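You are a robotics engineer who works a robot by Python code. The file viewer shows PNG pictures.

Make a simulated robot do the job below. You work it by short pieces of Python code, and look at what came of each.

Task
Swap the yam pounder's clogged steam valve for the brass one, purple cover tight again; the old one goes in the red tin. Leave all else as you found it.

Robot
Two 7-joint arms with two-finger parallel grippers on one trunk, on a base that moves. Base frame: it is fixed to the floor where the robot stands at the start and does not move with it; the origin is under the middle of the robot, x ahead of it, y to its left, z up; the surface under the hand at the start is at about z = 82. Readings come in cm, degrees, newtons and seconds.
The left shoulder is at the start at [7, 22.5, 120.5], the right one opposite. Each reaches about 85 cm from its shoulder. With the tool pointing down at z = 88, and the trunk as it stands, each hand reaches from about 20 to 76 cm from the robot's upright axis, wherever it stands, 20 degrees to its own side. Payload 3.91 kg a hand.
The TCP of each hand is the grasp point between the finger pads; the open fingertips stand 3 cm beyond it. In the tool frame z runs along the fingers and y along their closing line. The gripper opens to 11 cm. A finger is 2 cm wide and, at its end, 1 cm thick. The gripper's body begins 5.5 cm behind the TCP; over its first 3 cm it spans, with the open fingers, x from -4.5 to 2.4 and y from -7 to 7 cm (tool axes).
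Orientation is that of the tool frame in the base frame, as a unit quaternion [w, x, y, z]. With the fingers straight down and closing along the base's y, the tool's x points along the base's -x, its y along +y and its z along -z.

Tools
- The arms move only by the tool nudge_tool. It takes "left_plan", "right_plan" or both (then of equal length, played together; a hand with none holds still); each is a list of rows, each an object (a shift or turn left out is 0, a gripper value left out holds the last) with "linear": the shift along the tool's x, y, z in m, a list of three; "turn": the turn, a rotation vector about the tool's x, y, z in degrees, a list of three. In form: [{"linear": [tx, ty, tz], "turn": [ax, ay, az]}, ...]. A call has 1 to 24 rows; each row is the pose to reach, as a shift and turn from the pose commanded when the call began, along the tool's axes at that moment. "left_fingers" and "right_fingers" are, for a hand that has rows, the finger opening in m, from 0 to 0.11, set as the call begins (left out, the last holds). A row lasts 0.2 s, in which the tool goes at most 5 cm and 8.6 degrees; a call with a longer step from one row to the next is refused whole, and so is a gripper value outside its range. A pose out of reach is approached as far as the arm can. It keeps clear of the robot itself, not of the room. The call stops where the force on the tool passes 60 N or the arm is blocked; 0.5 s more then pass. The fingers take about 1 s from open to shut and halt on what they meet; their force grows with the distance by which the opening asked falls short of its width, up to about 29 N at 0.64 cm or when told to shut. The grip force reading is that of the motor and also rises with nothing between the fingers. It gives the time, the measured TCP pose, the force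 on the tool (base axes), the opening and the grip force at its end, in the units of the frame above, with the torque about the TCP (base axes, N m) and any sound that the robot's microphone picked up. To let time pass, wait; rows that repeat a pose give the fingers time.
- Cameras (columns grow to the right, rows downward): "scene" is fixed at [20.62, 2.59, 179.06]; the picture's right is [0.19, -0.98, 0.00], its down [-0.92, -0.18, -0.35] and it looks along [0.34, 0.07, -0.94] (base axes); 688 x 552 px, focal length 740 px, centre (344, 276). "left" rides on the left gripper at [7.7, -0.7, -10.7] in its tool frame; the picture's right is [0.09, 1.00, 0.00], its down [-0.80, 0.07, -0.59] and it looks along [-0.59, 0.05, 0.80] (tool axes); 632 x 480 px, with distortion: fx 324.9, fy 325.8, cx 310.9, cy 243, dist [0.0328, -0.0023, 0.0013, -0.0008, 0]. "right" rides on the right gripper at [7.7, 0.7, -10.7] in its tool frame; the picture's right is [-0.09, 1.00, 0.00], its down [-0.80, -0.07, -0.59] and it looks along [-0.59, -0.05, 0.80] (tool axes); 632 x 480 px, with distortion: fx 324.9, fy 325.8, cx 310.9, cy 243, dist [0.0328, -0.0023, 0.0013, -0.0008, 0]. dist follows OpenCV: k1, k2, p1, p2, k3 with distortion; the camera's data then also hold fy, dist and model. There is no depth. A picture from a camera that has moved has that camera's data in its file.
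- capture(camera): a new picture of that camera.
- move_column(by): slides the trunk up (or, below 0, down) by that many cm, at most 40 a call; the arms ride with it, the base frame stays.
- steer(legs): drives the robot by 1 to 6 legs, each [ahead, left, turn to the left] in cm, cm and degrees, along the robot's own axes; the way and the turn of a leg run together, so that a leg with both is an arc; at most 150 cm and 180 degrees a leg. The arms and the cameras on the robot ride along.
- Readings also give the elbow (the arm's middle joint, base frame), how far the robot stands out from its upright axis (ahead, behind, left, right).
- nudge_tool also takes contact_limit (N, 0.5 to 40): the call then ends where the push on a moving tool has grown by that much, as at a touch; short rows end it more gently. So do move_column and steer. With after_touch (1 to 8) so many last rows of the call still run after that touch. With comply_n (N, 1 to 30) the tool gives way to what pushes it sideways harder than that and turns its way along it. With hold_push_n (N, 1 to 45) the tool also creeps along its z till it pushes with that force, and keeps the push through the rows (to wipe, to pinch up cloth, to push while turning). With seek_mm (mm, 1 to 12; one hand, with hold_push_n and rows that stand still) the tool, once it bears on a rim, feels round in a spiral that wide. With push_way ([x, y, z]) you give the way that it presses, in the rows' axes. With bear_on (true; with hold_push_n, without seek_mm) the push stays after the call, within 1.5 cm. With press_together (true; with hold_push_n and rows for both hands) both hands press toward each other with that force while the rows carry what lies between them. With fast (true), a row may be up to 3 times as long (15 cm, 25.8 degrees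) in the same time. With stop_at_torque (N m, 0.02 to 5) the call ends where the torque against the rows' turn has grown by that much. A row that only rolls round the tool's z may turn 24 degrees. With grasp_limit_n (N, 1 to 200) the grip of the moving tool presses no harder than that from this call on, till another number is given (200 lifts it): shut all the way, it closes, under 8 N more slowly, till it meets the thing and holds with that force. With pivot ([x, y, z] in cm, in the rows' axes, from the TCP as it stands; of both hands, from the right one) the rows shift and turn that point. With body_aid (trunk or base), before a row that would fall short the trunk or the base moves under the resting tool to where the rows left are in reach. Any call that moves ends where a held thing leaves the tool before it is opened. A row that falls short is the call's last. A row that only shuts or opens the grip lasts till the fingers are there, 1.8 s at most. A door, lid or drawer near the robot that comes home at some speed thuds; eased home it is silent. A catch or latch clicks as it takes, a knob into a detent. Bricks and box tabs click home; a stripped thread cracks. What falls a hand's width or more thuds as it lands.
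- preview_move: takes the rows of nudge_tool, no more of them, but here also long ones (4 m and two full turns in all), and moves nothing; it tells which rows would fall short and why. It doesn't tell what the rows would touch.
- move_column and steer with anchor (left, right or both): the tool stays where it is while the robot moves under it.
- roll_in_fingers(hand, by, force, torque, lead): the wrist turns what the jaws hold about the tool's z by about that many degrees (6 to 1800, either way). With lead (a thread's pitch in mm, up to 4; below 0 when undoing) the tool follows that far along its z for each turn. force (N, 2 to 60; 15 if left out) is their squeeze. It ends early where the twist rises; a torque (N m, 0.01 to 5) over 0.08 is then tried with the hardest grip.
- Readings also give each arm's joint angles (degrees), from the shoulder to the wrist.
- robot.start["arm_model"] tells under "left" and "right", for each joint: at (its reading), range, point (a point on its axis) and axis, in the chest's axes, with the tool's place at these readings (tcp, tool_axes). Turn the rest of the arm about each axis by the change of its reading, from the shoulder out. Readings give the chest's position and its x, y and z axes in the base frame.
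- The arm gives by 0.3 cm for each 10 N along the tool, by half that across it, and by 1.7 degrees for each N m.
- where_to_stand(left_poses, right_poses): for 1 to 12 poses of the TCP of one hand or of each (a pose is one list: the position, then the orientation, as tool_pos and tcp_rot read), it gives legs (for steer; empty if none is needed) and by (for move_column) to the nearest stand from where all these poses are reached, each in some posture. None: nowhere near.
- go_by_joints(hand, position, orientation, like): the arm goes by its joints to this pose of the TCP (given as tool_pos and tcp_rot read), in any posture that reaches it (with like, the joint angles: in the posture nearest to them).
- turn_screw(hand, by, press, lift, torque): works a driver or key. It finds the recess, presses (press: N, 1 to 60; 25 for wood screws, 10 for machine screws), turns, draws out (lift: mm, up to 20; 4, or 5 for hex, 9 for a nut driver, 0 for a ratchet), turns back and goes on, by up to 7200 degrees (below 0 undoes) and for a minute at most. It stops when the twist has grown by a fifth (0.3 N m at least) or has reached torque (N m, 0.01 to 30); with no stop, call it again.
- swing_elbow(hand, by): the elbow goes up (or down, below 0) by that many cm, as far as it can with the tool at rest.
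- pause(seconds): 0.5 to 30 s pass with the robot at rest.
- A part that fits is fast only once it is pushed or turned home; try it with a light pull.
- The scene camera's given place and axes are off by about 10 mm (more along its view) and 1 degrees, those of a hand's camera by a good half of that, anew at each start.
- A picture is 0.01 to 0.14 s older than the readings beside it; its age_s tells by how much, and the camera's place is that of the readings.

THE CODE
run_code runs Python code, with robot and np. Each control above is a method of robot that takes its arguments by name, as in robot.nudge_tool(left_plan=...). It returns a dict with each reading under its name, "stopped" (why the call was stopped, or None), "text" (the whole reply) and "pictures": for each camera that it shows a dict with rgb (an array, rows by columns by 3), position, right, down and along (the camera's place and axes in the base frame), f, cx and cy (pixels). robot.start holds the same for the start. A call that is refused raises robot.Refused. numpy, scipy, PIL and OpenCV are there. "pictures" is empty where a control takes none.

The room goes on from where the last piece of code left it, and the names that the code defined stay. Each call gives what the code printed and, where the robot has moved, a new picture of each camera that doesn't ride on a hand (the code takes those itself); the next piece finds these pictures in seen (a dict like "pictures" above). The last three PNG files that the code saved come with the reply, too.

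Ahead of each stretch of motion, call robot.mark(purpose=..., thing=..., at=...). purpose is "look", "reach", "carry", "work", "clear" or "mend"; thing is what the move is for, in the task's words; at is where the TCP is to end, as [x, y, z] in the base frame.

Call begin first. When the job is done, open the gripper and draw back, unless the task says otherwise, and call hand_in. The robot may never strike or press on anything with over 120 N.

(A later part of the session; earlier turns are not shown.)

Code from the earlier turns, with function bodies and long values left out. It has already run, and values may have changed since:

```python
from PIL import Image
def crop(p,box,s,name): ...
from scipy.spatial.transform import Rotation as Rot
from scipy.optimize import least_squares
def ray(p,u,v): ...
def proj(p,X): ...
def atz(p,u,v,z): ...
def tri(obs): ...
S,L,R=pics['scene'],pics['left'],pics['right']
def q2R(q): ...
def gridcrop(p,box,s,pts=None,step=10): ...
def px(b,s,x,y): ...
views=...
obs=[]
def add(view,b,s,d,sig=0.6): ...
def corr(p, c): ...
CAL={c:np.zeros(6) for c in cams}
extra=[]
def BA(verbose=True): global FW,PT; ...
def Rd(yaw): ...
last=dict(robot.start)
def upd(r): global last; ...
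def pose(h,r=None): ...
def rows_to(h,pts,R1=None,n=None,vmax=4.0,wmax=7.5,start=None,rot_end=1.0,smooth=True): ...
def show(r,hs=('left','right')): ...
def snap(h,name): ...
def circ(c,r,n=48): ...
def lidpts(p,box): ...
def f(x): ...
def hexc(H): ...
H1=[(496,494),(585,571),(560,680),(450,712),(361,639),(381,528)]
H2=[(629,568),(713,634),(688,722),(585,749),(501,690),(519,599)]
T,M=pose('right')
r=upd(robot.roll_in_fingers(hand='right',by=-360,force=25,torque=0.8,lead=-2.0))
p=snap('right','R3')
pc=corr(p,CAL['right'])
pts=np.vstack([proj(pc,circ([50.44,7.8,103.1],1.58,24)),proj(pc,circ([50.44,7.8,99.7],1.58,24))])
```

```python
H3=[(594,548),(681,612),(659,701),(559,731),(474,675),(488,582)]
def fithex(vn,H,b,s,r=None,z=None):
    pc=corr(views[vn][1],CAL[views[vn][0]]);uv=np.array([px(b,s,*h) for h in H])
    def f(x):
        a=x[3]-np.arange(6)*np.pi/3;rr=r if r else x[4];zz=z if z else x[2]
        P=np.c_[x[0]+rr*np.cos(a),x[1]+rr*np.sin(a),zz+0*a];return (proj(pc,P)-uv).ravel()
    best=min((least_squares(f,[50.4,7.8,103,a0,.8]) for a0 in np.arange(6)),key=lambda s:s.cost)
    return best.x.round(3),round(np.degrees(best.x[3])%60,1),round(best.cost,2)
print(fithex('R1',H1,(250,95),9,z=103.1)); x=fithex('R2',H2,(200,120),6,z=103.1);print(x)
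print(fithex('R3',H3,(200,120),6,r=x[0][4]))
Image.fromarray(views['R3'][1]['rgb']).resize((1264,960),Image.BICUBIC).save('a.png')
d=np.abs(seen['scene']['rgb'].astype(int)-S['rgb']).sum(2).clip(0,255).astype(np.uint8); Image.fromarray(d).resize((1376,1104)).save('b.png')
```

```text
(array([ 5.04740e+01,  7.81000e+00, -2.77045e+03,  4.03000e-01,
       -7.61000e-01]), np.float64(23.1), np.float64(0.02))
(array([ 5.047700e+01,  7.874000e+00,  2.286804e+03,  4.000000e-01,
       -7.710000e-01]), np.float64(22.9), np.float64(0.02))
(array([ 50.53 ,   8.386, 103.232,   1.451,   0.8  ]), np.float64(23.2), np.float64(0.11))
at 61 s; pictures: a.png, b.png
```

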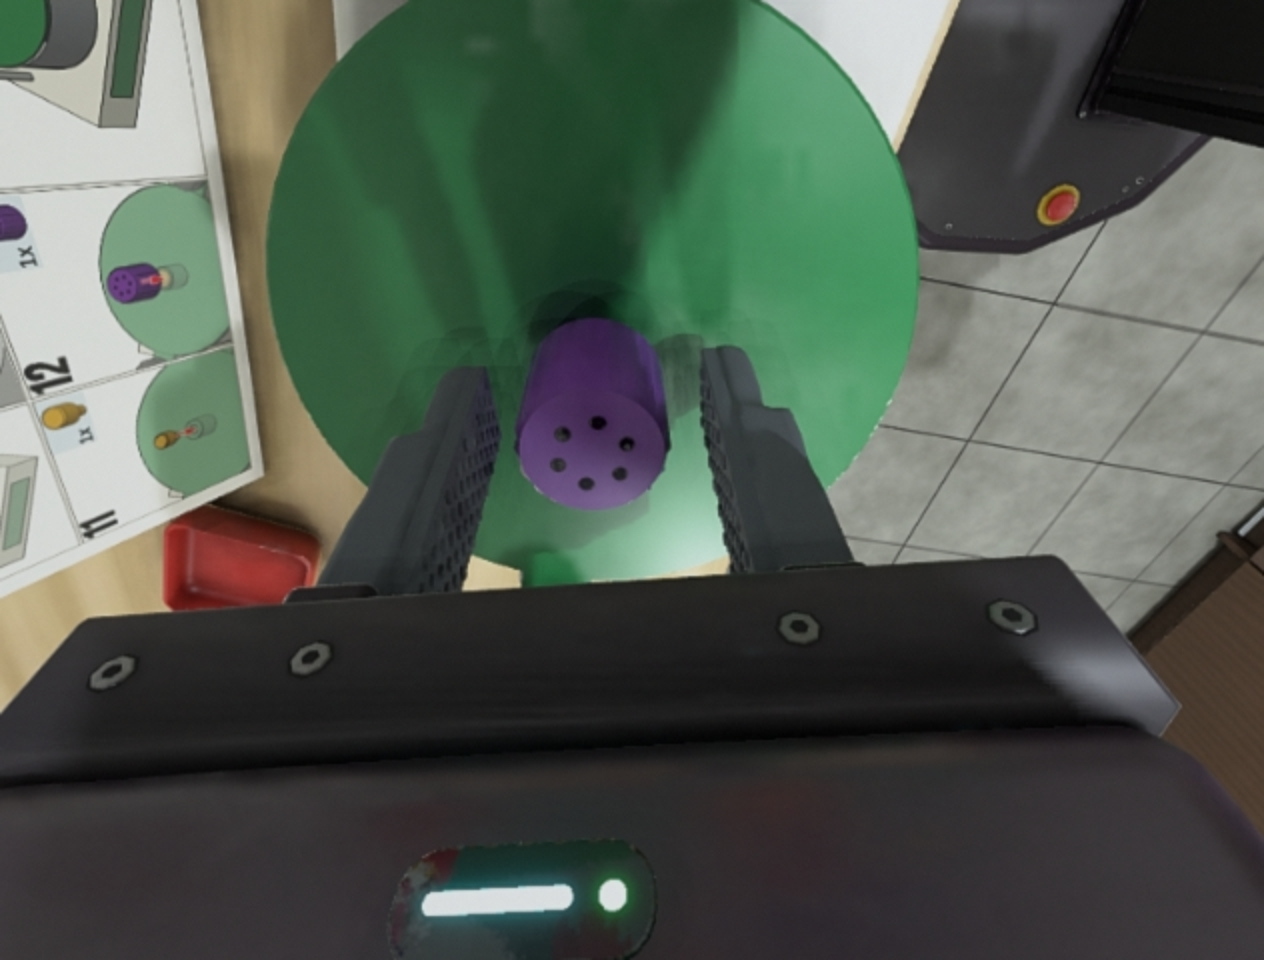

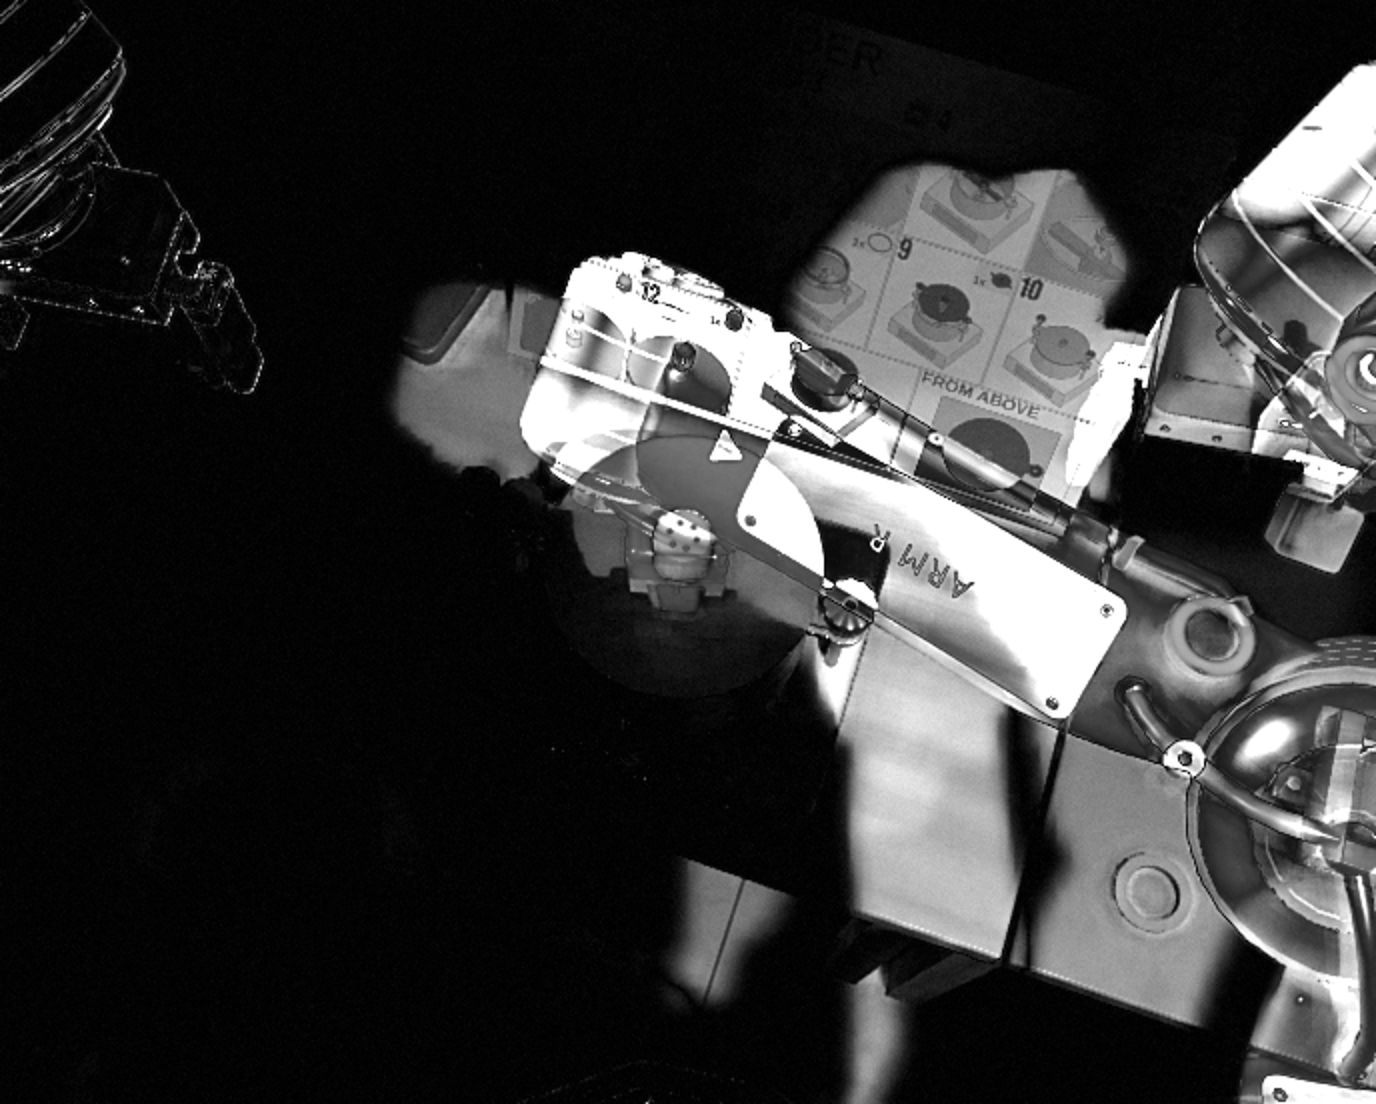

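```python
def fitlid(vn,seed,z=None,r=None):
    p=views[vn][1];pc=corr(p,CAL[views[vn][0]]);e=lidpts(p,seed)
    e=e[(e[:,0]>2)&(e[:,1]>2)&(e[:,0]<629)][::2]
    rs=[ray(pc,u,v) for u,v in e];o=rs[0][0];D=np.array([x[1] for x in rs])
    def f(x):
        zz=z if z else x[2];rr=r if r else x[3]
        X=o+D*((zz-o[2])/D[:,2])[:,None];return np.linalg.norm(X[:,:2]-x[:2],axis=1)-rr
    s=least_squares(f,[50.5,7.8,98.57,8.11],loss='cauchy',f_scale=.3);s=least_squares(f,s.x,loss='cauchy',f_scale=.04);return s.x.round(3),int((np.abs(s.fun)<.06).sum()),len(e)
for vn in['R1','R2','R3']: print(vn,fitlid(vn,(370,80),r=8.11),fitlid(vn,(370,80),z=98.57))
```

```text
R1 (array([50.542,  7.856, 98.558,  8.11 ]), 190, 384) (array([ 50.538,   7.854, 209.893,   8.105]), 190, 384)
R2 (array([50.486,  7.864, 98.816,  8.11 ]), 223, 720) (array([50.589,  7.93 , 98.19 ,  8.239]), 223, 720)
R3 (array([50.528,  8.394, 98.763,  8.11 ]), 271, 505) (array([ 50.53 ,   8.489, 210.065,   8.21 ]), 271, 505)
at 61 s; pictures: none, as the robot has not moved
```

```python
for vn in['R0','R1','R2','R3']:
    _,p,T,M=views[vn];print(vn,T,M.T@(p['position']-T),M.T@p['along'],M.T@p['right'])
r=robot.capture(camera='right');print(r['text']);print(r.keys())
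```

```text
R0 [ 52.93 -16.64 117.86] [  7.78         0.8884782  -10.76179848] [-0.5932     -0.05289349  0.80330739] [-8.88000000e-02  9.96002008e-01  7.99799200e-06]
R1 [ 50.25   7.67 110.55] [  7.64865422   0.75059951 -10.58620277] [-0.59271039 -0.05137496  0.80379295] [-0.08492575  0.99638071  0.00106981]
R2 [ 50.35   7.65 103.6 ] [  7.68438847   0.83430747 -10.68254206] [-0.59304592 -0.05498182  0.80326602] [-9.09877628e-02  9.95918690e-01  9.79925045e-04]
R3 [ 50.15   7.95 103.95] [  7.48097023   0.48258106 -10.66      ] [-0.59163882 -0.05254782  0.8045    ] [-8.81087268e-02  9.96130605e-01  3.00000000e-04]
taken
dict_keys(['stopped', 'text', 'taken', 'pictures'])
at 61 s; pictures: none, as the robot has not moved
```

```python
robot.mark(purpose='work',thing='purple cover',at=[50.44,7.8,104.3])
r=upd(robot.roll_in_fingers(hand='right',by=-900,force=15,torque=0.8,lead=-2.0)); print(r['text']); show(r,['right'])
p=snap('right','R4')
gridcrop(p,(200,100,400,310),6).save('a.png')
```

```text
time: 120.9
left_tool_pos: [50.04, 35.64, 117.11]
left_tcp_rot: [-0.001, 0.0, 1.0, -0.001]
left_ft_force: [0.1, -0.6, 0.0]
left_moment: [0.0, -0.04, 0.0]
left_finger_gap: 11.01
left_grip_force: 0.2
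left_joint angles: [-25.7, 146.3, 26.4, 85.4, -80.5, 49.4, 116.3]
left_elbow: [19.61, 38.46, 142.7]
right_tool_pos: [50.17, 7.79, 104.79]
right_tcp_rot: [0.002, 0.913, 0.409, -0.002]
right_ft_force: [0.4, -0.2, 0.1]
right_moment: [-0.01, -0.02, 0.0]
right_finger_gap: 3.16
right_grip_force: 14.5
right_joint angles: [130.8, -11.2, -127.6, 76.0, -53.5, 49.2, -48.5]
right_elbow: [29.88, -15.19, 138.37]
trunk travel left (down, up): [-70.0, 24.0]
robot x, y, heading: [0.13, -0.12, -0.1]
stands out: [58.5, 26.5, 46.4, 28.8]
chest position: [0.47, 0.13, 120.61]
chest axes: [[1.0, 0.0, -0.0042], [0.0, 1.0, -0.0019], [0.0042, 0.0019, 1.0]]
fingers rolled: -850.0
strokes: 7
stopped: it has come off its thread and is still held
stopped: it has come off its thread and is still held t 120.9
right [50.17, 7.79, 104.79] yaw -131.7 z [-0.002 -0.005 -1.   ] F [0.4, -0.2, 0.1] M [-0.01, -0.02, 0.0] gap 3.16 grip 14.5 q [130.8, -11.2, -127.6, 76.0, -53.5, 49.2, -48.5]
at 121 s; pictures: scene, a.png
```

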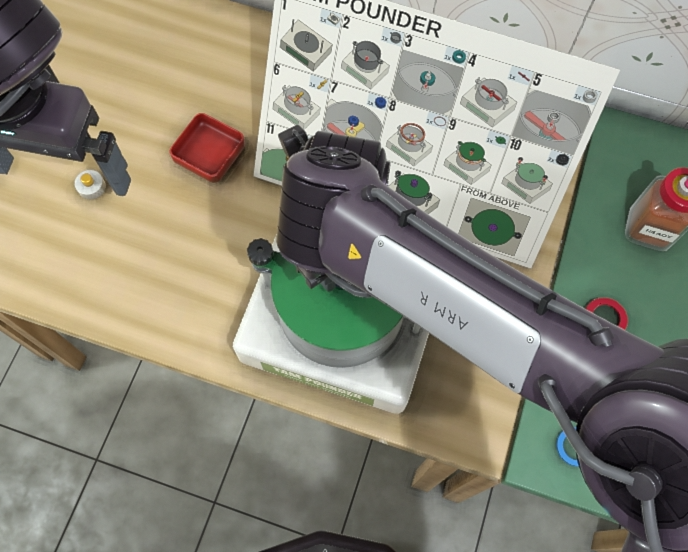

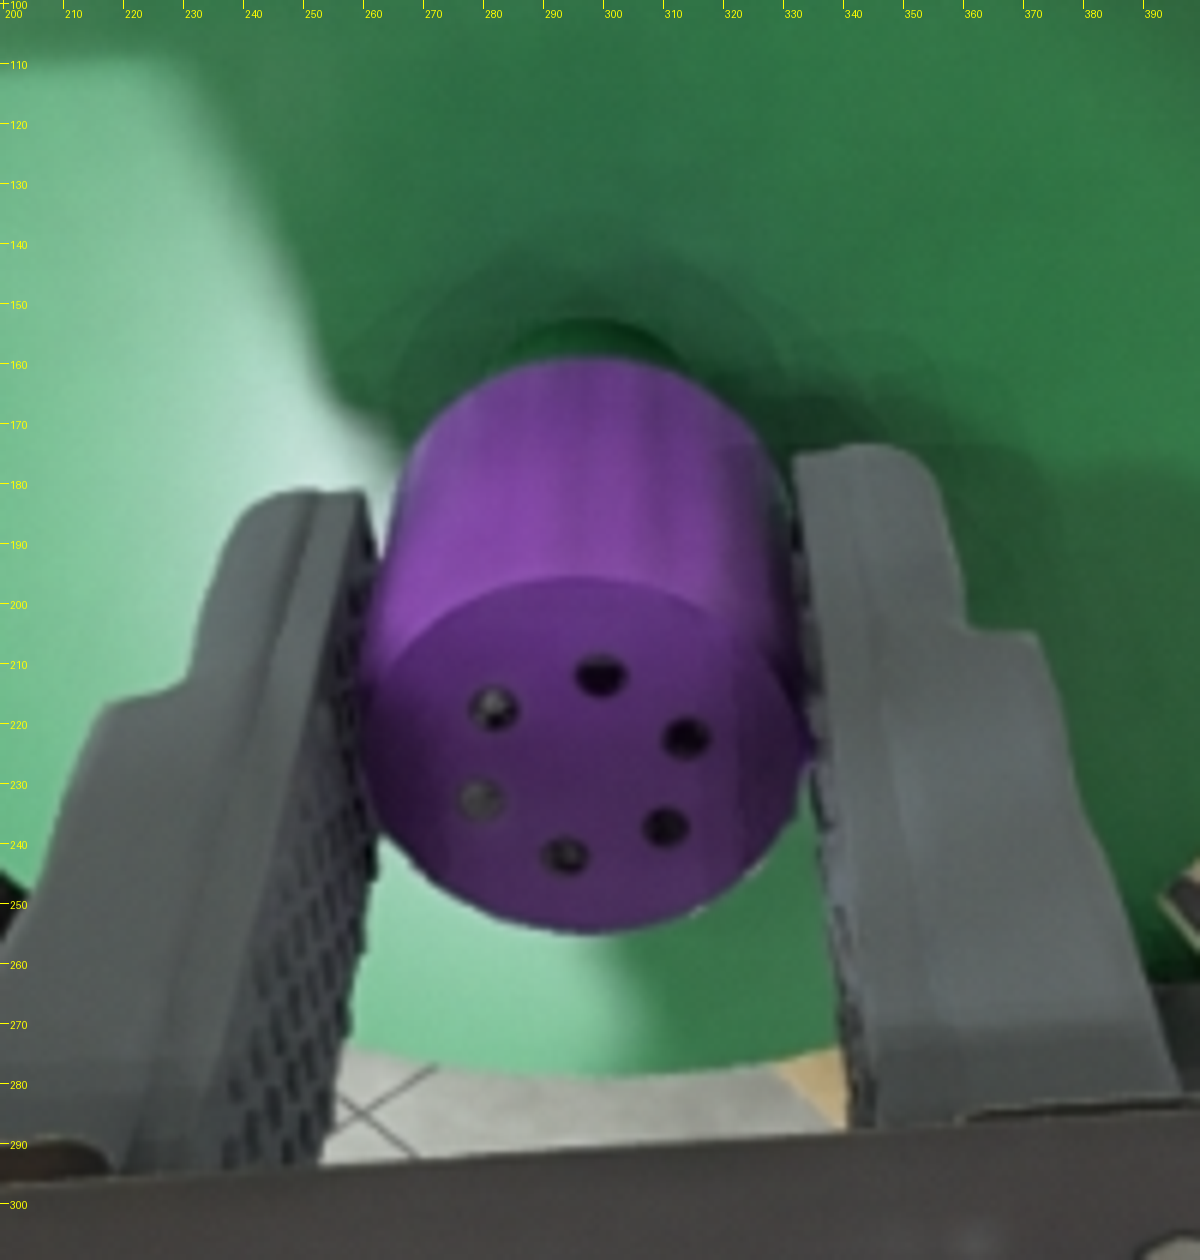

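```python
cover_off=pose('right'); 
def R2q(M):
    q=Rot.from_matrix(M).as_quat();return [float(q[3]),float(q[0]),float(q[1]),float(q[2])]
def prev(h,P,M):
    p0,R0=pose(h)
    row={'linear':(R0.T@(np.array(P)-p0)/100).tolist(),'turn':Rot.from_matrix(R0.T@M).as_rotvec(degrees=True).tolist()}
    return robot.preview_move(**{h+'_plan':[row]})['text']
def tilt(yaw,deg,az):
    # fingers lean outward toward azimuth az by deg
    ax=np.array([np.sin(np.radians(az)),-np.cos(np.radians(az)),0]);return Rot.from_rotvec(ax*deg,degrees=True).as_matrix()@Rd(yaw)
for P,M,n in [([50.4,7.8,104],Rd(-30),'boss-30'),([64.5,48.2,87.5],Rd(-30),'brass-30'),([64.5,48.2,87.5],Rd(0),'brass0'),([64.5,48.2,94],Rd(-30),'brass hi'),([73.4,32.8,87],Rd(-60),'tin'),([72.8,32.8,87],tilt(-60,12,10),'tin tilt12'),([72.5,32.8,87],tilt(-60,20,10),'tin tilt20')]:
    print(n,M[:,2].round(2),prev('left',P,M))
print(robot.where_to_stand(left_poses=[[50.4,7.8,104]+R2q(Rd(-30)),[64.5,48.2,87.5]+R2q(Rd(-30)),[73.4,32.8,87]+R2q(Rd(-60))])['text'])
```

```text
boss-30 [ 0.  0. -1.] left hand would fall short: row 1 (row 1: the arm would meet the other arm; short by 12.6 cm and 13.0 degrees; the last pose is in reach with the trunk moved by -30.0 cm; with body_aid the robot looks for a place from which the rows are in reach)
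brass-30 [ 0.  0. -1.] left hand would fall short: row 1 (row 1: joint 1, 2 at its end (1 is at the shoulder); short by 10.0 cm and 9.0 degrees; another posture of the arm reaches the last pose; with body_aid the robot looks for a place from which the rows are in reach)
brass0 [ 0.  0. -1.] left hand would fall short: row 1 (row 1: joint 1, 2 at its end (1 is at the shoulder); short by 10.0 cm and 0.0 degrees; another posture of the arm reaches the last pose; with body_aid the robot looks for a place from which the rows are in reach)
brass hi [ 0.  0. -1.] left hand would fall short: row 1 (row 1: joint 1, 2 at its end (1 is at the shoulder); short by 8.3 cm and 8.0 degrees; another posture of the arm reaches the last pose; with body_aid the robot looks for a place from which the rows are in reach)
tin [ 0.  0. -1.] left hand would fall short: row 1 (row 1: joint 2, 5 at its end (1 is at the shoulder); short by 21.6 cm and 34.0 degrees; no clear posture reaches the last pose from here; it does with the base 10.0 cm ahead and 0.0 to the left; it does with the tool turned by [15.0, -26.0, 0.0] degrees about the base axes; with body_aid the robot looks for a place from which the rows are in reach)
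tin tilt12 [ 0.2   0.04 -0.98] left hand would fall short: row 1 (row 1: joint 1, 2 at its end (1 is at the shoulder); short by 16.4 cm and 26.0 degrees; another posture of the arm reaches the last pose; with body_aid the robot looks for a place from which the rows are in reach)
tin tilt20 [ 0.34  0.06 -0.94] left hand would fall short: row 1 (row 1: joint 1, 2 at its end (1 is at the shoulder); short by 12.9 cm and 22.0 degrees; another posture of the arm reaches the last pose; with body_aid the robot looks for a place from which the rows are in reach)
legs: [[22.5, 15.0, 0.0]]
by: 0.0
at 121 s; pictures: scene
```

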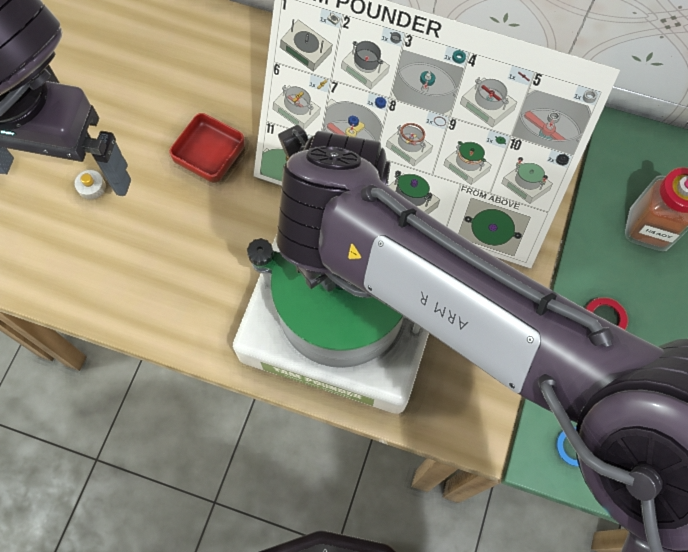

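```python
AM=robot.start['arm_model']
def fk(h,q,chest=None,full=False):
    m=AM[h];Rm=np.eye(3);t=np.zeros(3);pts=[]
    for i in range(7):
        ax=np.array(m['axis'][i]);ax=ax/np.linalg.norm(ax);pt=np.array(m['point'][i]);pts.append(Rm@pt+t)
        Ri=Rot.from_rotvec(ax*np.radians(q[i]-m['at'][i])).as_matrix()
        t=Rm@(pt-Ri@pt)+t;Rm=Rm@Ri
    C=np.array(last['chest axes']).T;c=np.array(last['chest position']) if chest is None else np.array(chest)
    P=C@(Rm@np.array(m['tcp'])+t)+c;M=C@Rm@np.array(m['tool_axes']).T
    if full: return P,M,[C@p+c for p in pts]
    return P,M
for h in('left','right'): P,M=fk(h,last[h+'_joint angles']);print(P,last[h+'_tool_pos'],Rot.from_matrix(M.T@pose(h)[1]).as_rotvec(degrees=True))
def ik(h,P,M,q0,chest=None,w=0.002):
    rg=np.array(AM[h]['range']);mid=rg.mean(1);half=(rg[:,1]-rg[:,0])/2
    def f(q):
        p,m=fk(h,q,chest);return np.r_[p-P,Rot.from_matrix(m.T@M).as_rotvec()*30,0.3*((q-mid)/half)**6,w*(q-q0)]
    s=least_squares(f,np.clip(q0,rg[:,0]+.1,rg[:,1]-.1),bounds=(rg[:,0],rg[:,1]));p,m,pts=fk(h,s.x,chest,True)
    return s.x.round(0),round(float(np.linalg.norm(s.fun[:6])),2),pts[3].round(0)
rng=np.random.default_rng(0);rg=np.array(AM['left']['range'])
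T=[([50.4,7.8,104],Rd(-30),'boss'),([64.5,48.2,87.5],Rd(0),'brass'),([72.8,32.8,87],tilt(-60,15,10),'tin')]
for P,M,n in T:
    sols=[]
    for k in range(14):
        q,e,el=ik('left',np.array(P),M,rng.uniform(rg[:,0],rg[:,1]),w=0.0)
        if e<.3 and not any(np.abs(q-s).max()<8 for s in sols): sols.append(q);print(n,q,e,el)
```

```text
[ 49.56299186  35.4943144  117.39275837] [50.04, 35.64, 117.11] [0.10523429 0.25569602 0.02022265]
[ 49.74766202   7.62834264 105.21511035] [50.17, 7.79, 104.79] [ 0.12854668 -0.17565261  0.05403938]
boss [ 127.   16. -123.   92.  -67.   34.  133.] 0.0 [ 31.  29. 137.]
brass [ 63.  18.  10.  24.  29. -88. -50.] 0.0 [ 33.  32. 110.]
brass [ 62.  25.  12.  24. -30. -88.   2.] 0.0 [ 32.  35. 110.]
tin [ 60.  14.  -4.  30. -35. -72. -33.] 0.0 [ 33.  30. 108.]
tin [ 88.   6. 142.  22.  46.  37. 159.] 0.02 [ 37.  27. 118.]
tin [  86.   10. -139.   16.  -50.   37.   59.] 0.04 [ 37.  27. 117.]
at 121 s; pictures: none, as the robot has not moved
```

```python
c0=np.array(last['chest position'])
qb=np.array([127,16,-123,92,-67,34,133.])
qr=np.array(last['right_joint angles'])
for d in [(0,0,0),(0,0,-10),(0,0,-16),(8,0,0),(10,5,0),(10,5,-8),(12,6,0),(14,8,0),(14,8,-6)]:
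    ch=c0+d;print(d)
    for P,M,n in [([50.4,7.8,104],Rd(-45),'boss'),([64.5,48.2,87.5],Rd(-20),'brass'),([73,32.8,87],Rd(-60),'tin'),([72.8,32.8,87],tilt(-60,12,10),'tin12')]:
        print('   ',n,*ik('left',np.array(P),M,qb,ch))
    print('    right',*ik('right',np.array([50.4,7.8,104]),Rd(228),qr,ch))
pc=corr(views['R3'][1],CAL['right'])
for uv in [(460,125),(510,125),(530,103),(450,75),(478,0)]: print(uv,atz(pc,*uv,25),atz(pc,*uv,82))
for uv in [(0,312),(250,395),(500,480)]: print('table edge',atz(corr(S,CAL['scene']),*uv,82))
for uv in [(80,368),(420,490),(452,500)]: print('leg foot',atz(corr(S,CAL['scene']),*uv,0))
for uv in [(320,533)]: print('base front',atz(corr(S,CAL['scene']),*uv,25),atz(corr(S,CAL['scene']),*uv,120))
```

```text
(0, 0, 0)
    boss [ 127.   16. -124.   93.  -67.   34.  118.] 0.0 [ 31.  29. 137.]
    brass [  87.   23. -147.   16.  -59.   53.   81.] 1.65 [ 35.  33. 117.]
    tin [  87.    9. -147.   16.  -54.   50.   59.] 4.57 [ 37.  26. 117.]
    tin12 [  85.    9. -147.   14.  -47.   45.   64.] 0.49 [ 37.  26. 116.]
    right [ 124.  -10. -122.   71.  -64.   43.  -56.] 0.0 [ 32. -15. 136.]
(0, 0, -10)
    boss [ 141.   12. -128.   88.  -69.   50.  113.] 0.0 [ 27.  27. 133.]
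    brass [  99.   24. -147.   20.  -73.   52.   71.] 1.94 [ 35.  34. 113.]
    tin [  97.   10. -147.   20.  -65.   53.   52.] 4.5 [ 37.  26. 113.]
    tin12 [  96.    9. -147.   18.  -58.   49.   57.] 0.18 [ 37.  26. 112.]
    right [ 137.  -14. -127.   66.  -64.   61.  -59.] 0.01 [ 27. -14. 131.]
(0, 0, -16)
    boss [ 148.    6. -133.   81.  -70.   61.  108.] 0.01 [ 24.  24. 129.]
    brass [ 106.   25. -147.   21.  -80.   51.   66.] 2.69 [ 34.  34. 110.]
    tin [ 104.   10. -147.   22.  -71.   54.   48.] 5.07 [ 36.  27. 110.]
    tin12 [ 103.    9. -147.   19.  -64.   50.   52.] 0.67 [ 36.  26. 109.]
    right [ 146.  -18. -135.   63.  -56.   75.  -57.] 0.02 [ 24. -12. 127.]
(8, 0, 0)
    boss [ 131.   23. -119.  112.  -66.   31.  131.] 0.0 [ 37.  33. 139.]
    brass [  97.   46. -125.   50.  -69.   23.   77.] 0.0 [ 37.  43. 122.]
    tin [  91.   17. -131.   30.  -67.   35.   50.] 0.01 [ 44.  30. 120.]
    tin12 [  95.   34. -119.   58.  -59.   10.   58.] 0.0 [ 41.  38. 122.]
    right [ 129.   -4. -115.   92.  -61.   38.  -41.] 0.0 [ 39. -19. 139.]
(10, 5, 0)
    boss [ 130.   16. -115.  111.  -64.   31.  138.] 0.0 [ 40.  34. 139.]
    brass [ 100.   51. -124.   67.  -69.   16.   87.] 0.0 [ 37.  50. 123.]
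    tin [  95.   22. -126.   48.  -67.   26.   60.] 0.0 [ 45.  37. 122.]
    tin12 [  97.   34. -119.   68.  -60.    6.   67.] 0.0 [ 43.  43. 123.]
    right [ 131.    6. -115.  104.  -60.   35.  -39.] 0.0 [ 40. -19. 140.]
(10, 5, -8)
    boss [ 142.   16. -115.  108.  -66.   45.  135.] 0.0 [ 36.  34. 135.]
    brass [ 115.   50. -131.   71.  -74.   22.   88.] 0.0 [ 36.  50. 120.]
    tin [ 106.   23. -130.   54.  -71.   32.   61.] 0.01 [ 44.  38. 119.]
    tin12 [ 108.   35. -122.   72.  -65.   11.   69.] 0.0 [ 42.  43. 119.]
    right [ 141.    6. -114.  101.  -62.   47.  -43.] 0.0 [ 36. -19. 136.]
(12, 6, 0)
    boss [ 130.   16. -113.  114.  -64.   31.  143.] 0.0 [ 42.  35. 139.]
    brass [ 102.   55. -123.   75.  -69.   13.   90.] 0.0 [ 38.  52. 123.]
    tin [  97.   26. -124.   58.  -66.   21.   65.] 0.0 [ 47.  40. 123.]
    tin12 [  98.   37. -119.   75.  -60.    3.   70.] 0.0 [ 44.  45. 123.]
    right [ 132.    8. -114.  110.  -59.   34.  -37.] 0.0 [ 42. -19. 140.]
(14, 8, 0)
    boss [ 130.   13. -110.  115.  -64.   31.  147.] 0.0 [ 44.  35. 139.]
    brass [ 103.   58. -123.   83.  -69.   10.   95.] 0.0 [ 38.  55. 124.]
    tin [  99.   28. -123.   67.  -66.   18.   70.] 0.0 [ 48.  43. 124.]
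    tin12 [  98.   37. -119.   81.  -61.    0.   75.] 0.0 [ 46.  47. 123.]
    right [ 133.   13. -113.  116.  -59.   32.  -34.] 0.0 [ 43. -19. 140.]
(14, 8, -6)
    boss [ 138.   14. -108.  113.  -65.   41.  145.] 0.0 [ 41.  36. 136.]
    brass [ 116.   57. -129.   86.  -74.   15.   96.] 0.0 [ 37.  55. 121.]
    tin [ 108.   29. -127.   71.  -68.   24.   71.] 0.0 [ 47.  44. 122.]
    tin12 [ 107.   38. -121.   85.  -65.    5.   77.] 0.0 [ 45.  48. 121.]
    right [ 141.   14. -111.  114.  -62.   42.  -37.] 0.0 [ 40. -20. 137.]
(460, 125) [ 8.22423149 26.27818901 25.        ] [35.12104767  9.97280868 82.        ]
(510, 125) [-5.06329221 25.55132587 25.        ] [30.30394041  9.70930001 82.        ]
(530, 103) [-7.67534543 19.88085418 25.        ] [29.35699644  7.65359189 82.        ]
(450, 75) [14.88759729 14.6248226  25.        ] [37.53670829  5.74813017 82.        ]
(478, 0) [13.7110698   0.06606103 25.        ] [37.11018344  0.47016283 82.        ]
table edge [42.90693615 53.55908337 82.        ]
table edge [38.62718475 17.44045213 82.        ]
table edge [ 34.40466719 -16.16223071  82.        ]
leg foot [51.92713192 72.64314895  0.        ]
leg foot [ 40.0030935  -13.95478139   0.        ]
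leg foot [ 39.27083316 -21.59656435   0.        ]
base front [25.39157646  6.26136611 25.        ] [ 22.55296881   3.90265216 120.        ]
at 121 s; pictures: none, as the robot has not moved
```

```python
T0,M0=pose('right')
rows=rows_to('right',[[T0[0],T0[1],112.5],[48,0,114],[43,-21,114]],M0,vmax=3.2)
print(len(rows),[np.round(T0+M0@np.array(x['linear'])*100,1).tolist() for x in rows[:7]])
print(robot.preview_move(right_plan=rows)['text'])
```

```text
15 [[50.2, 7.8, 105.2], [50.2, 7.8, 106.4], [50.2, 7.7, 108.8], [49.9, 6.8, 111.7], [49.2, 4.2, 113.2], [48.4, 1.2, 113.6], [47.6, -1.8, 113.8]]
every row is in reach
at 121 s; pictures: scene
```

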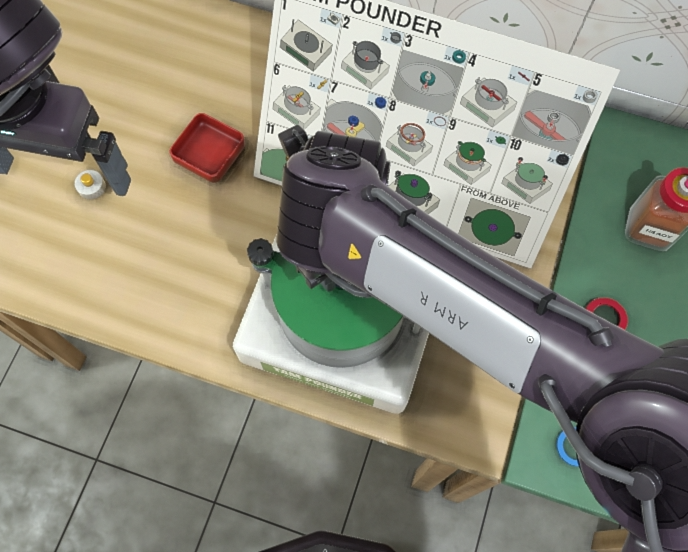

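```python
robot.mark(purpose='carry',thing='purple cover',at=[43,-21,114])
r=upd(robot.nudge_tool(right_plan=rows)); show(r)
p=snap('scene','S1'); gridcrop(p,(300,235,385,320),12).save('a.png')
p=snap('right','R5'); Image.fromarray(p['rgb']).save('b.png')
```

```text
stopped: None t 124.9
left [50.03, 35.56, 117.13] yaw -0.0 z [-0.002 -0.002 -1.   ] F [0.9, 0.9, -0.2] M [-0.01, -0.02, 0.01] gap 11.01 grip 0.1 q [-25.8, 146.3, 26.3, 85.2, -80.5, 49.5, 116.1]
right [43.08, -21.04, 114.1] yaw -131.8 z [-0.006 -0.005 -1.   ] F [-0.6, 0.0, -0.9] M [-0.02, -0.04, 0.0] gap 3.15 grip 28.2 q [155.0, 36.3, -134.8, 111.9, -74.4, 45.0, -77.0]
at 125 s; pictures: scene, a.png, b.png
```

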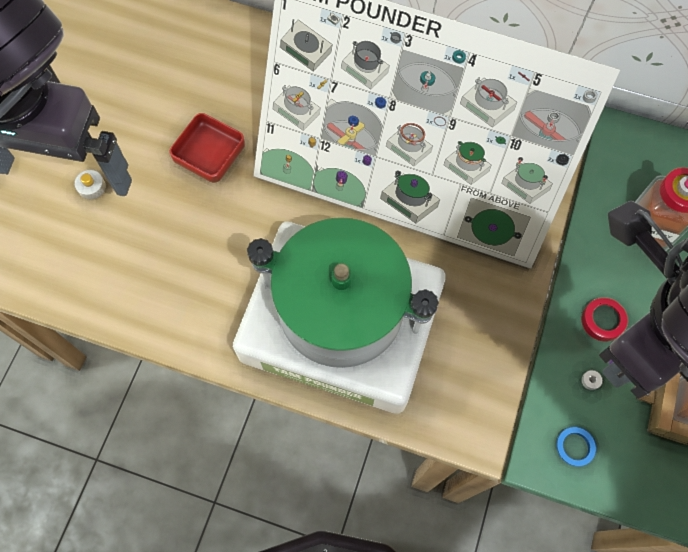

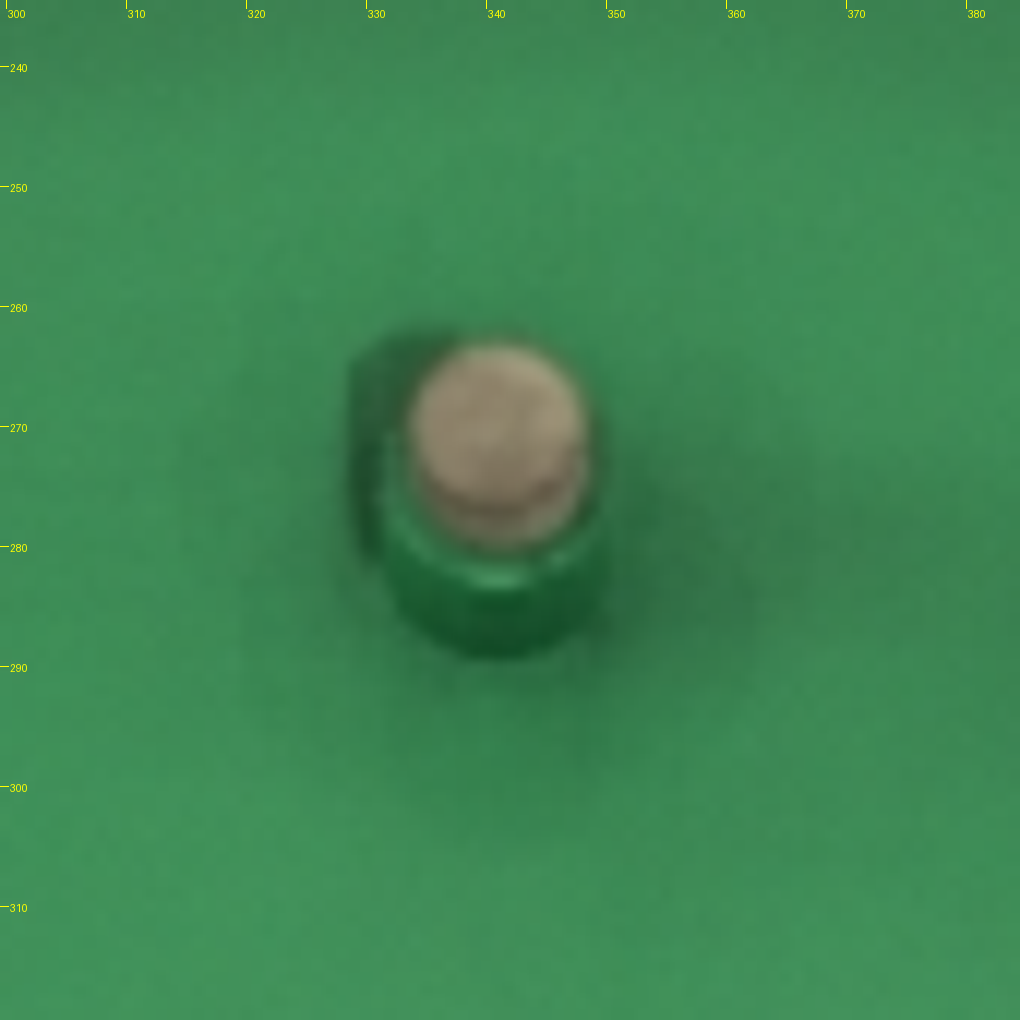

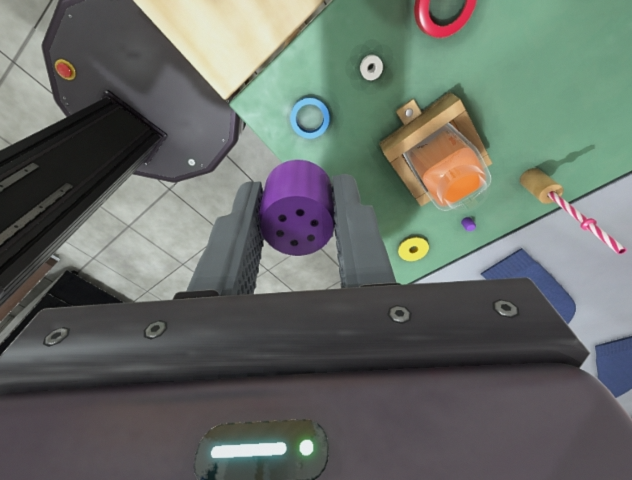

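```python
robot.mark(purpose='reach',thing='clogged steam valve',at=[59,40.6,117.1])
r=upd(robot.steer(legs=[[9,5,0]])); show(r); print(r['robot x, y, heading'],r['chest position'])
p=snap('left','L1'); Image.fromarray(p['rgb']).resize((1264,960),Image.BICUBIC).save('a.png')
for yaw in(-45,-60): print(ik('left',np.array([50.4,7.8,113]),Rd(yaw),qb), ik('left',np.array([50.4,7.8,104]),Rd(yaw),qb))
print(prev('left',[50.4,7.8,113],Rd(-50)))
```

```text
stopped: None t 126.8
left [58.9, 40.65, 116.99] yaw -0.0 z [-0.002 -0.002 -1.   ] F [-0.3, 0.1, -0.5] M [-0.02, 0.0, -0.01] gap 11.01 grip 0.1 q [-25.7, 146.3, 26.3, 85.3, -80.5, 49.5, 116.1]
right [51.95, -15.81, 114.16] yaw -131.7 z [-0.004 -0.006 -1.   ] F [0.1, -0.2, 0.4] M [-0.02, 0.03, 0.04] gap 3.15 grip 28.2 q [155.1, 36.3, -134.6, 112.0, -74.4, 45.1, -76.9]
[9.18, 5.27, -0.0] [9.38, 5.12, 120.41]
(array([ 143.,   15., -116.,  104.,  -66.,   47.,  133.]), 0.0, array([ 34.,  33., 143.])) (array([ 130.,   16., -116.,  109.,  -64.,   32.,  137.]), 0.0, array([ 39.,  34., 139.]))
(array([ 143.,   14., -117.,  105.,  -66.,   47.,  118.]), 0.0, array([ 34.,  33., 144.])) (array([ 131.,   15., -117.,  109.,  -63.,   33.,  122.]), 0.0, array([ 39.,  34., 139.]))
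left hand would fall short: row 1 (row 1: joint 2, 5 at its end (1 is at the shoulder); short by 14.6 cm and 21.0 degrees; another posture of the arm reaches the last pose; with body_aid the robot looks for a place from which the rows are in reach)
at 127 s; pictures: scene, a.png
```

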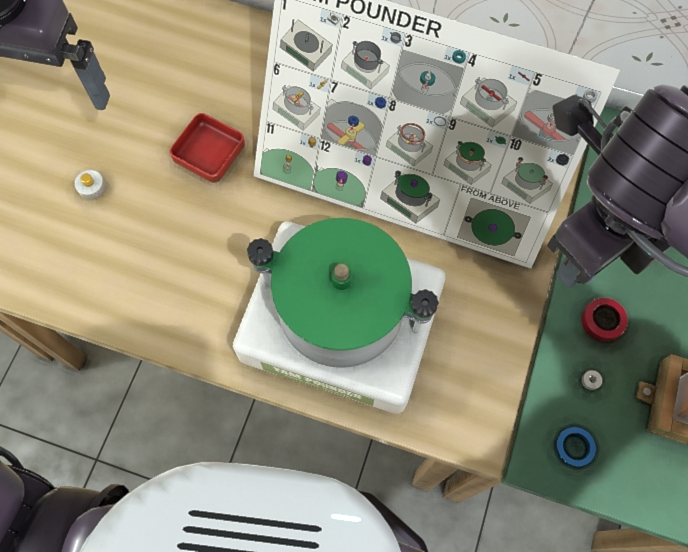

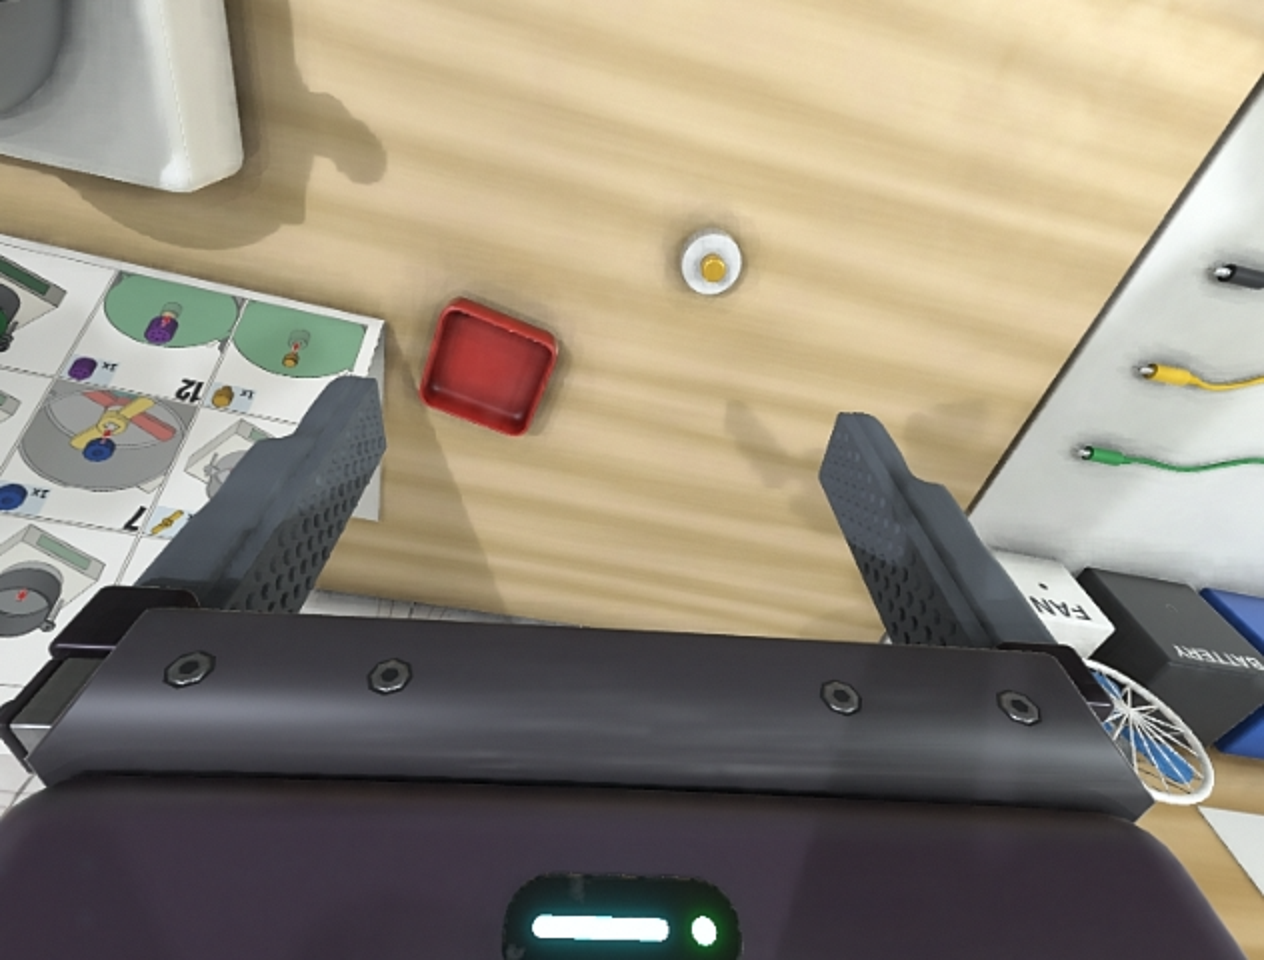

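```python
q0=np.array(last['left_joint angles'])
for tgt,yaw in [([50.4,7.8,113],-60),([51,14,115],-60)]:
    q1=ik('left',np.array(tgt),Rd(yaw),qb)[0];print(q1)
    for s in np.linspace(0,1,11):
        P,M,pts=fk('left',q0+(q1-q0)*s,full=True);print(round(s,1),P.round(0),M[:,2].round(2),'elbow',pts[3].round(0))
```

```text
[ 143.   14. -117.  105.  -66.   47.  118.]
0.0 [ 58.  41. 117.] [ 0. -0. -1.] elbow [ 29.  43. 143.]
0.1 [ 54.  50. 119.] [ 0.14 -0.14 -0.98] elbow [ 21.  49. 141.]
0.2 [ 51.  54. 116.] [ 0.25 -0.33 -0.91] elbow [ 16.  54. 135.]
0.3 [ 51.  52. 112.] [ 0.31 -0.54 -0.78] elbow [ 14.  56. 129.]
0.4 [ 53.  45. 109.] [ 0.28 -0.72 -0.64] elbow [ 17.  58. 122.]
0.5 [ 56.  36. 109.] [ 0.15 -0.84 -0.52] elbow [ 22.  57. 118.]
0.6 [ 57.  24. 111.] [-0.04 -0.87 -0.5 ] elbow [ 29.  54. 118.]
0.7 [ 55.  15. 113.] [-0.21 -0.78 -0.59] elbow [ 35.  51. 122.]
0.8 [ 52.   8. 114.] [-0.28 -0.59 -0.76] elbow [ 39.  45. 128.]
0.9 [ 49.   6. 113.] [-0.2  -0.31 -0.93] elbow [ 38.  40. 136.]
1.0 [ 50.   8. 112.] [-0.01  0.02 -1.  ] elbow [ 34.  33. 143.]
[ 149.   22. -122.  108.  -69.   49.  109.]
0.0 [ 58.  41. 117.] [ 0. -0. -1.] elbow [ 29.  43. 143.]
0.1 [ 54.  50. 119.] [ 0.14 -0.13 -0.98] elbow [ 21.  49. 141.]
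0.2 [ 50.  54. 117.] [ 0.25 -0.31 -0.92] elbow [ 15.  53. 136.]
0.3 [ 50.  53. 113.] [ 0.31 -0.51 -0.8 ] elbow [ 13.  56. 129.]
0.4 [ 52.  47. 110.] [ 0.28 -0.7  -0.66] elbow [ 15.  57. 123.]
0.5 [ 55.  37. 109.] [ 0.16 -0.82 -0.55] elbow [ 21.  57. 119.]
0.6 [ 56.  27. 111.] [-0.02 -0.85 -0.53] elbow [ 27.  55. 119.]
0.7 [ 54.  18. 113.] [-0.17 -0.76 -0.62] elbow [ 33.  52. 123.]
0.8 [ 52.  13. 114.] [-0.23 -0.57 -0.78] elbow [ 36.  48. 129.]
0.9 [ 50.  11. 114.] [-0.17 -0.3  -0.94] elbow [ 36.  43. 137.]
1.0 [ 51.  14. 115.] [-0.    0.01 -1.  ] elbow [ 31.  37. 144.]
at 127 s; pictures: none, as the robot has not moved
```

```python
robot.mark(purpose='reach',thing='clogged steam valve',at=[50.4,7.8,112.5])
r=upd(robot.go_by_joints(hand='left',position=[50.4,7.8,112.5],orientation=R2q(Rd(-60)),like=[143,14,-117,105,-66,47,118])); show(r)
p=snap('left','L2'); Image.fromarray(p['rgb']).resize((1264,960),Image.BICUBIC).save('a.png')
gridcrop(p,(270,100,370,200),10).save('b.png')
```

```text
stopped: None t 133.6
left [50.41, 7.82, 112.46] yaw -60.0 z [ 0.001  0.002 -1.   ] F [0.0, 0.2, 0.8] M [0.01, 0.01, 0.01] gap 11.01 grip 0.0 q [143.9, 14.7, -116.6, 106.1, -64.7, 46.5, 119.5]
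right [51.96, -16.06, 114.11] yaw -131.7 z [-0.004 -0.006 -1.   ] F [-0.5, -0.3, -0.3] M [0.0, 0.01, 0.03] gap 3.15 grip 28.4 q [155.0, 36.3, -134.7, 111.8, -74.4, 45.1, -77.0]
at 134 s; pictures: scene, a.png, b.png
```

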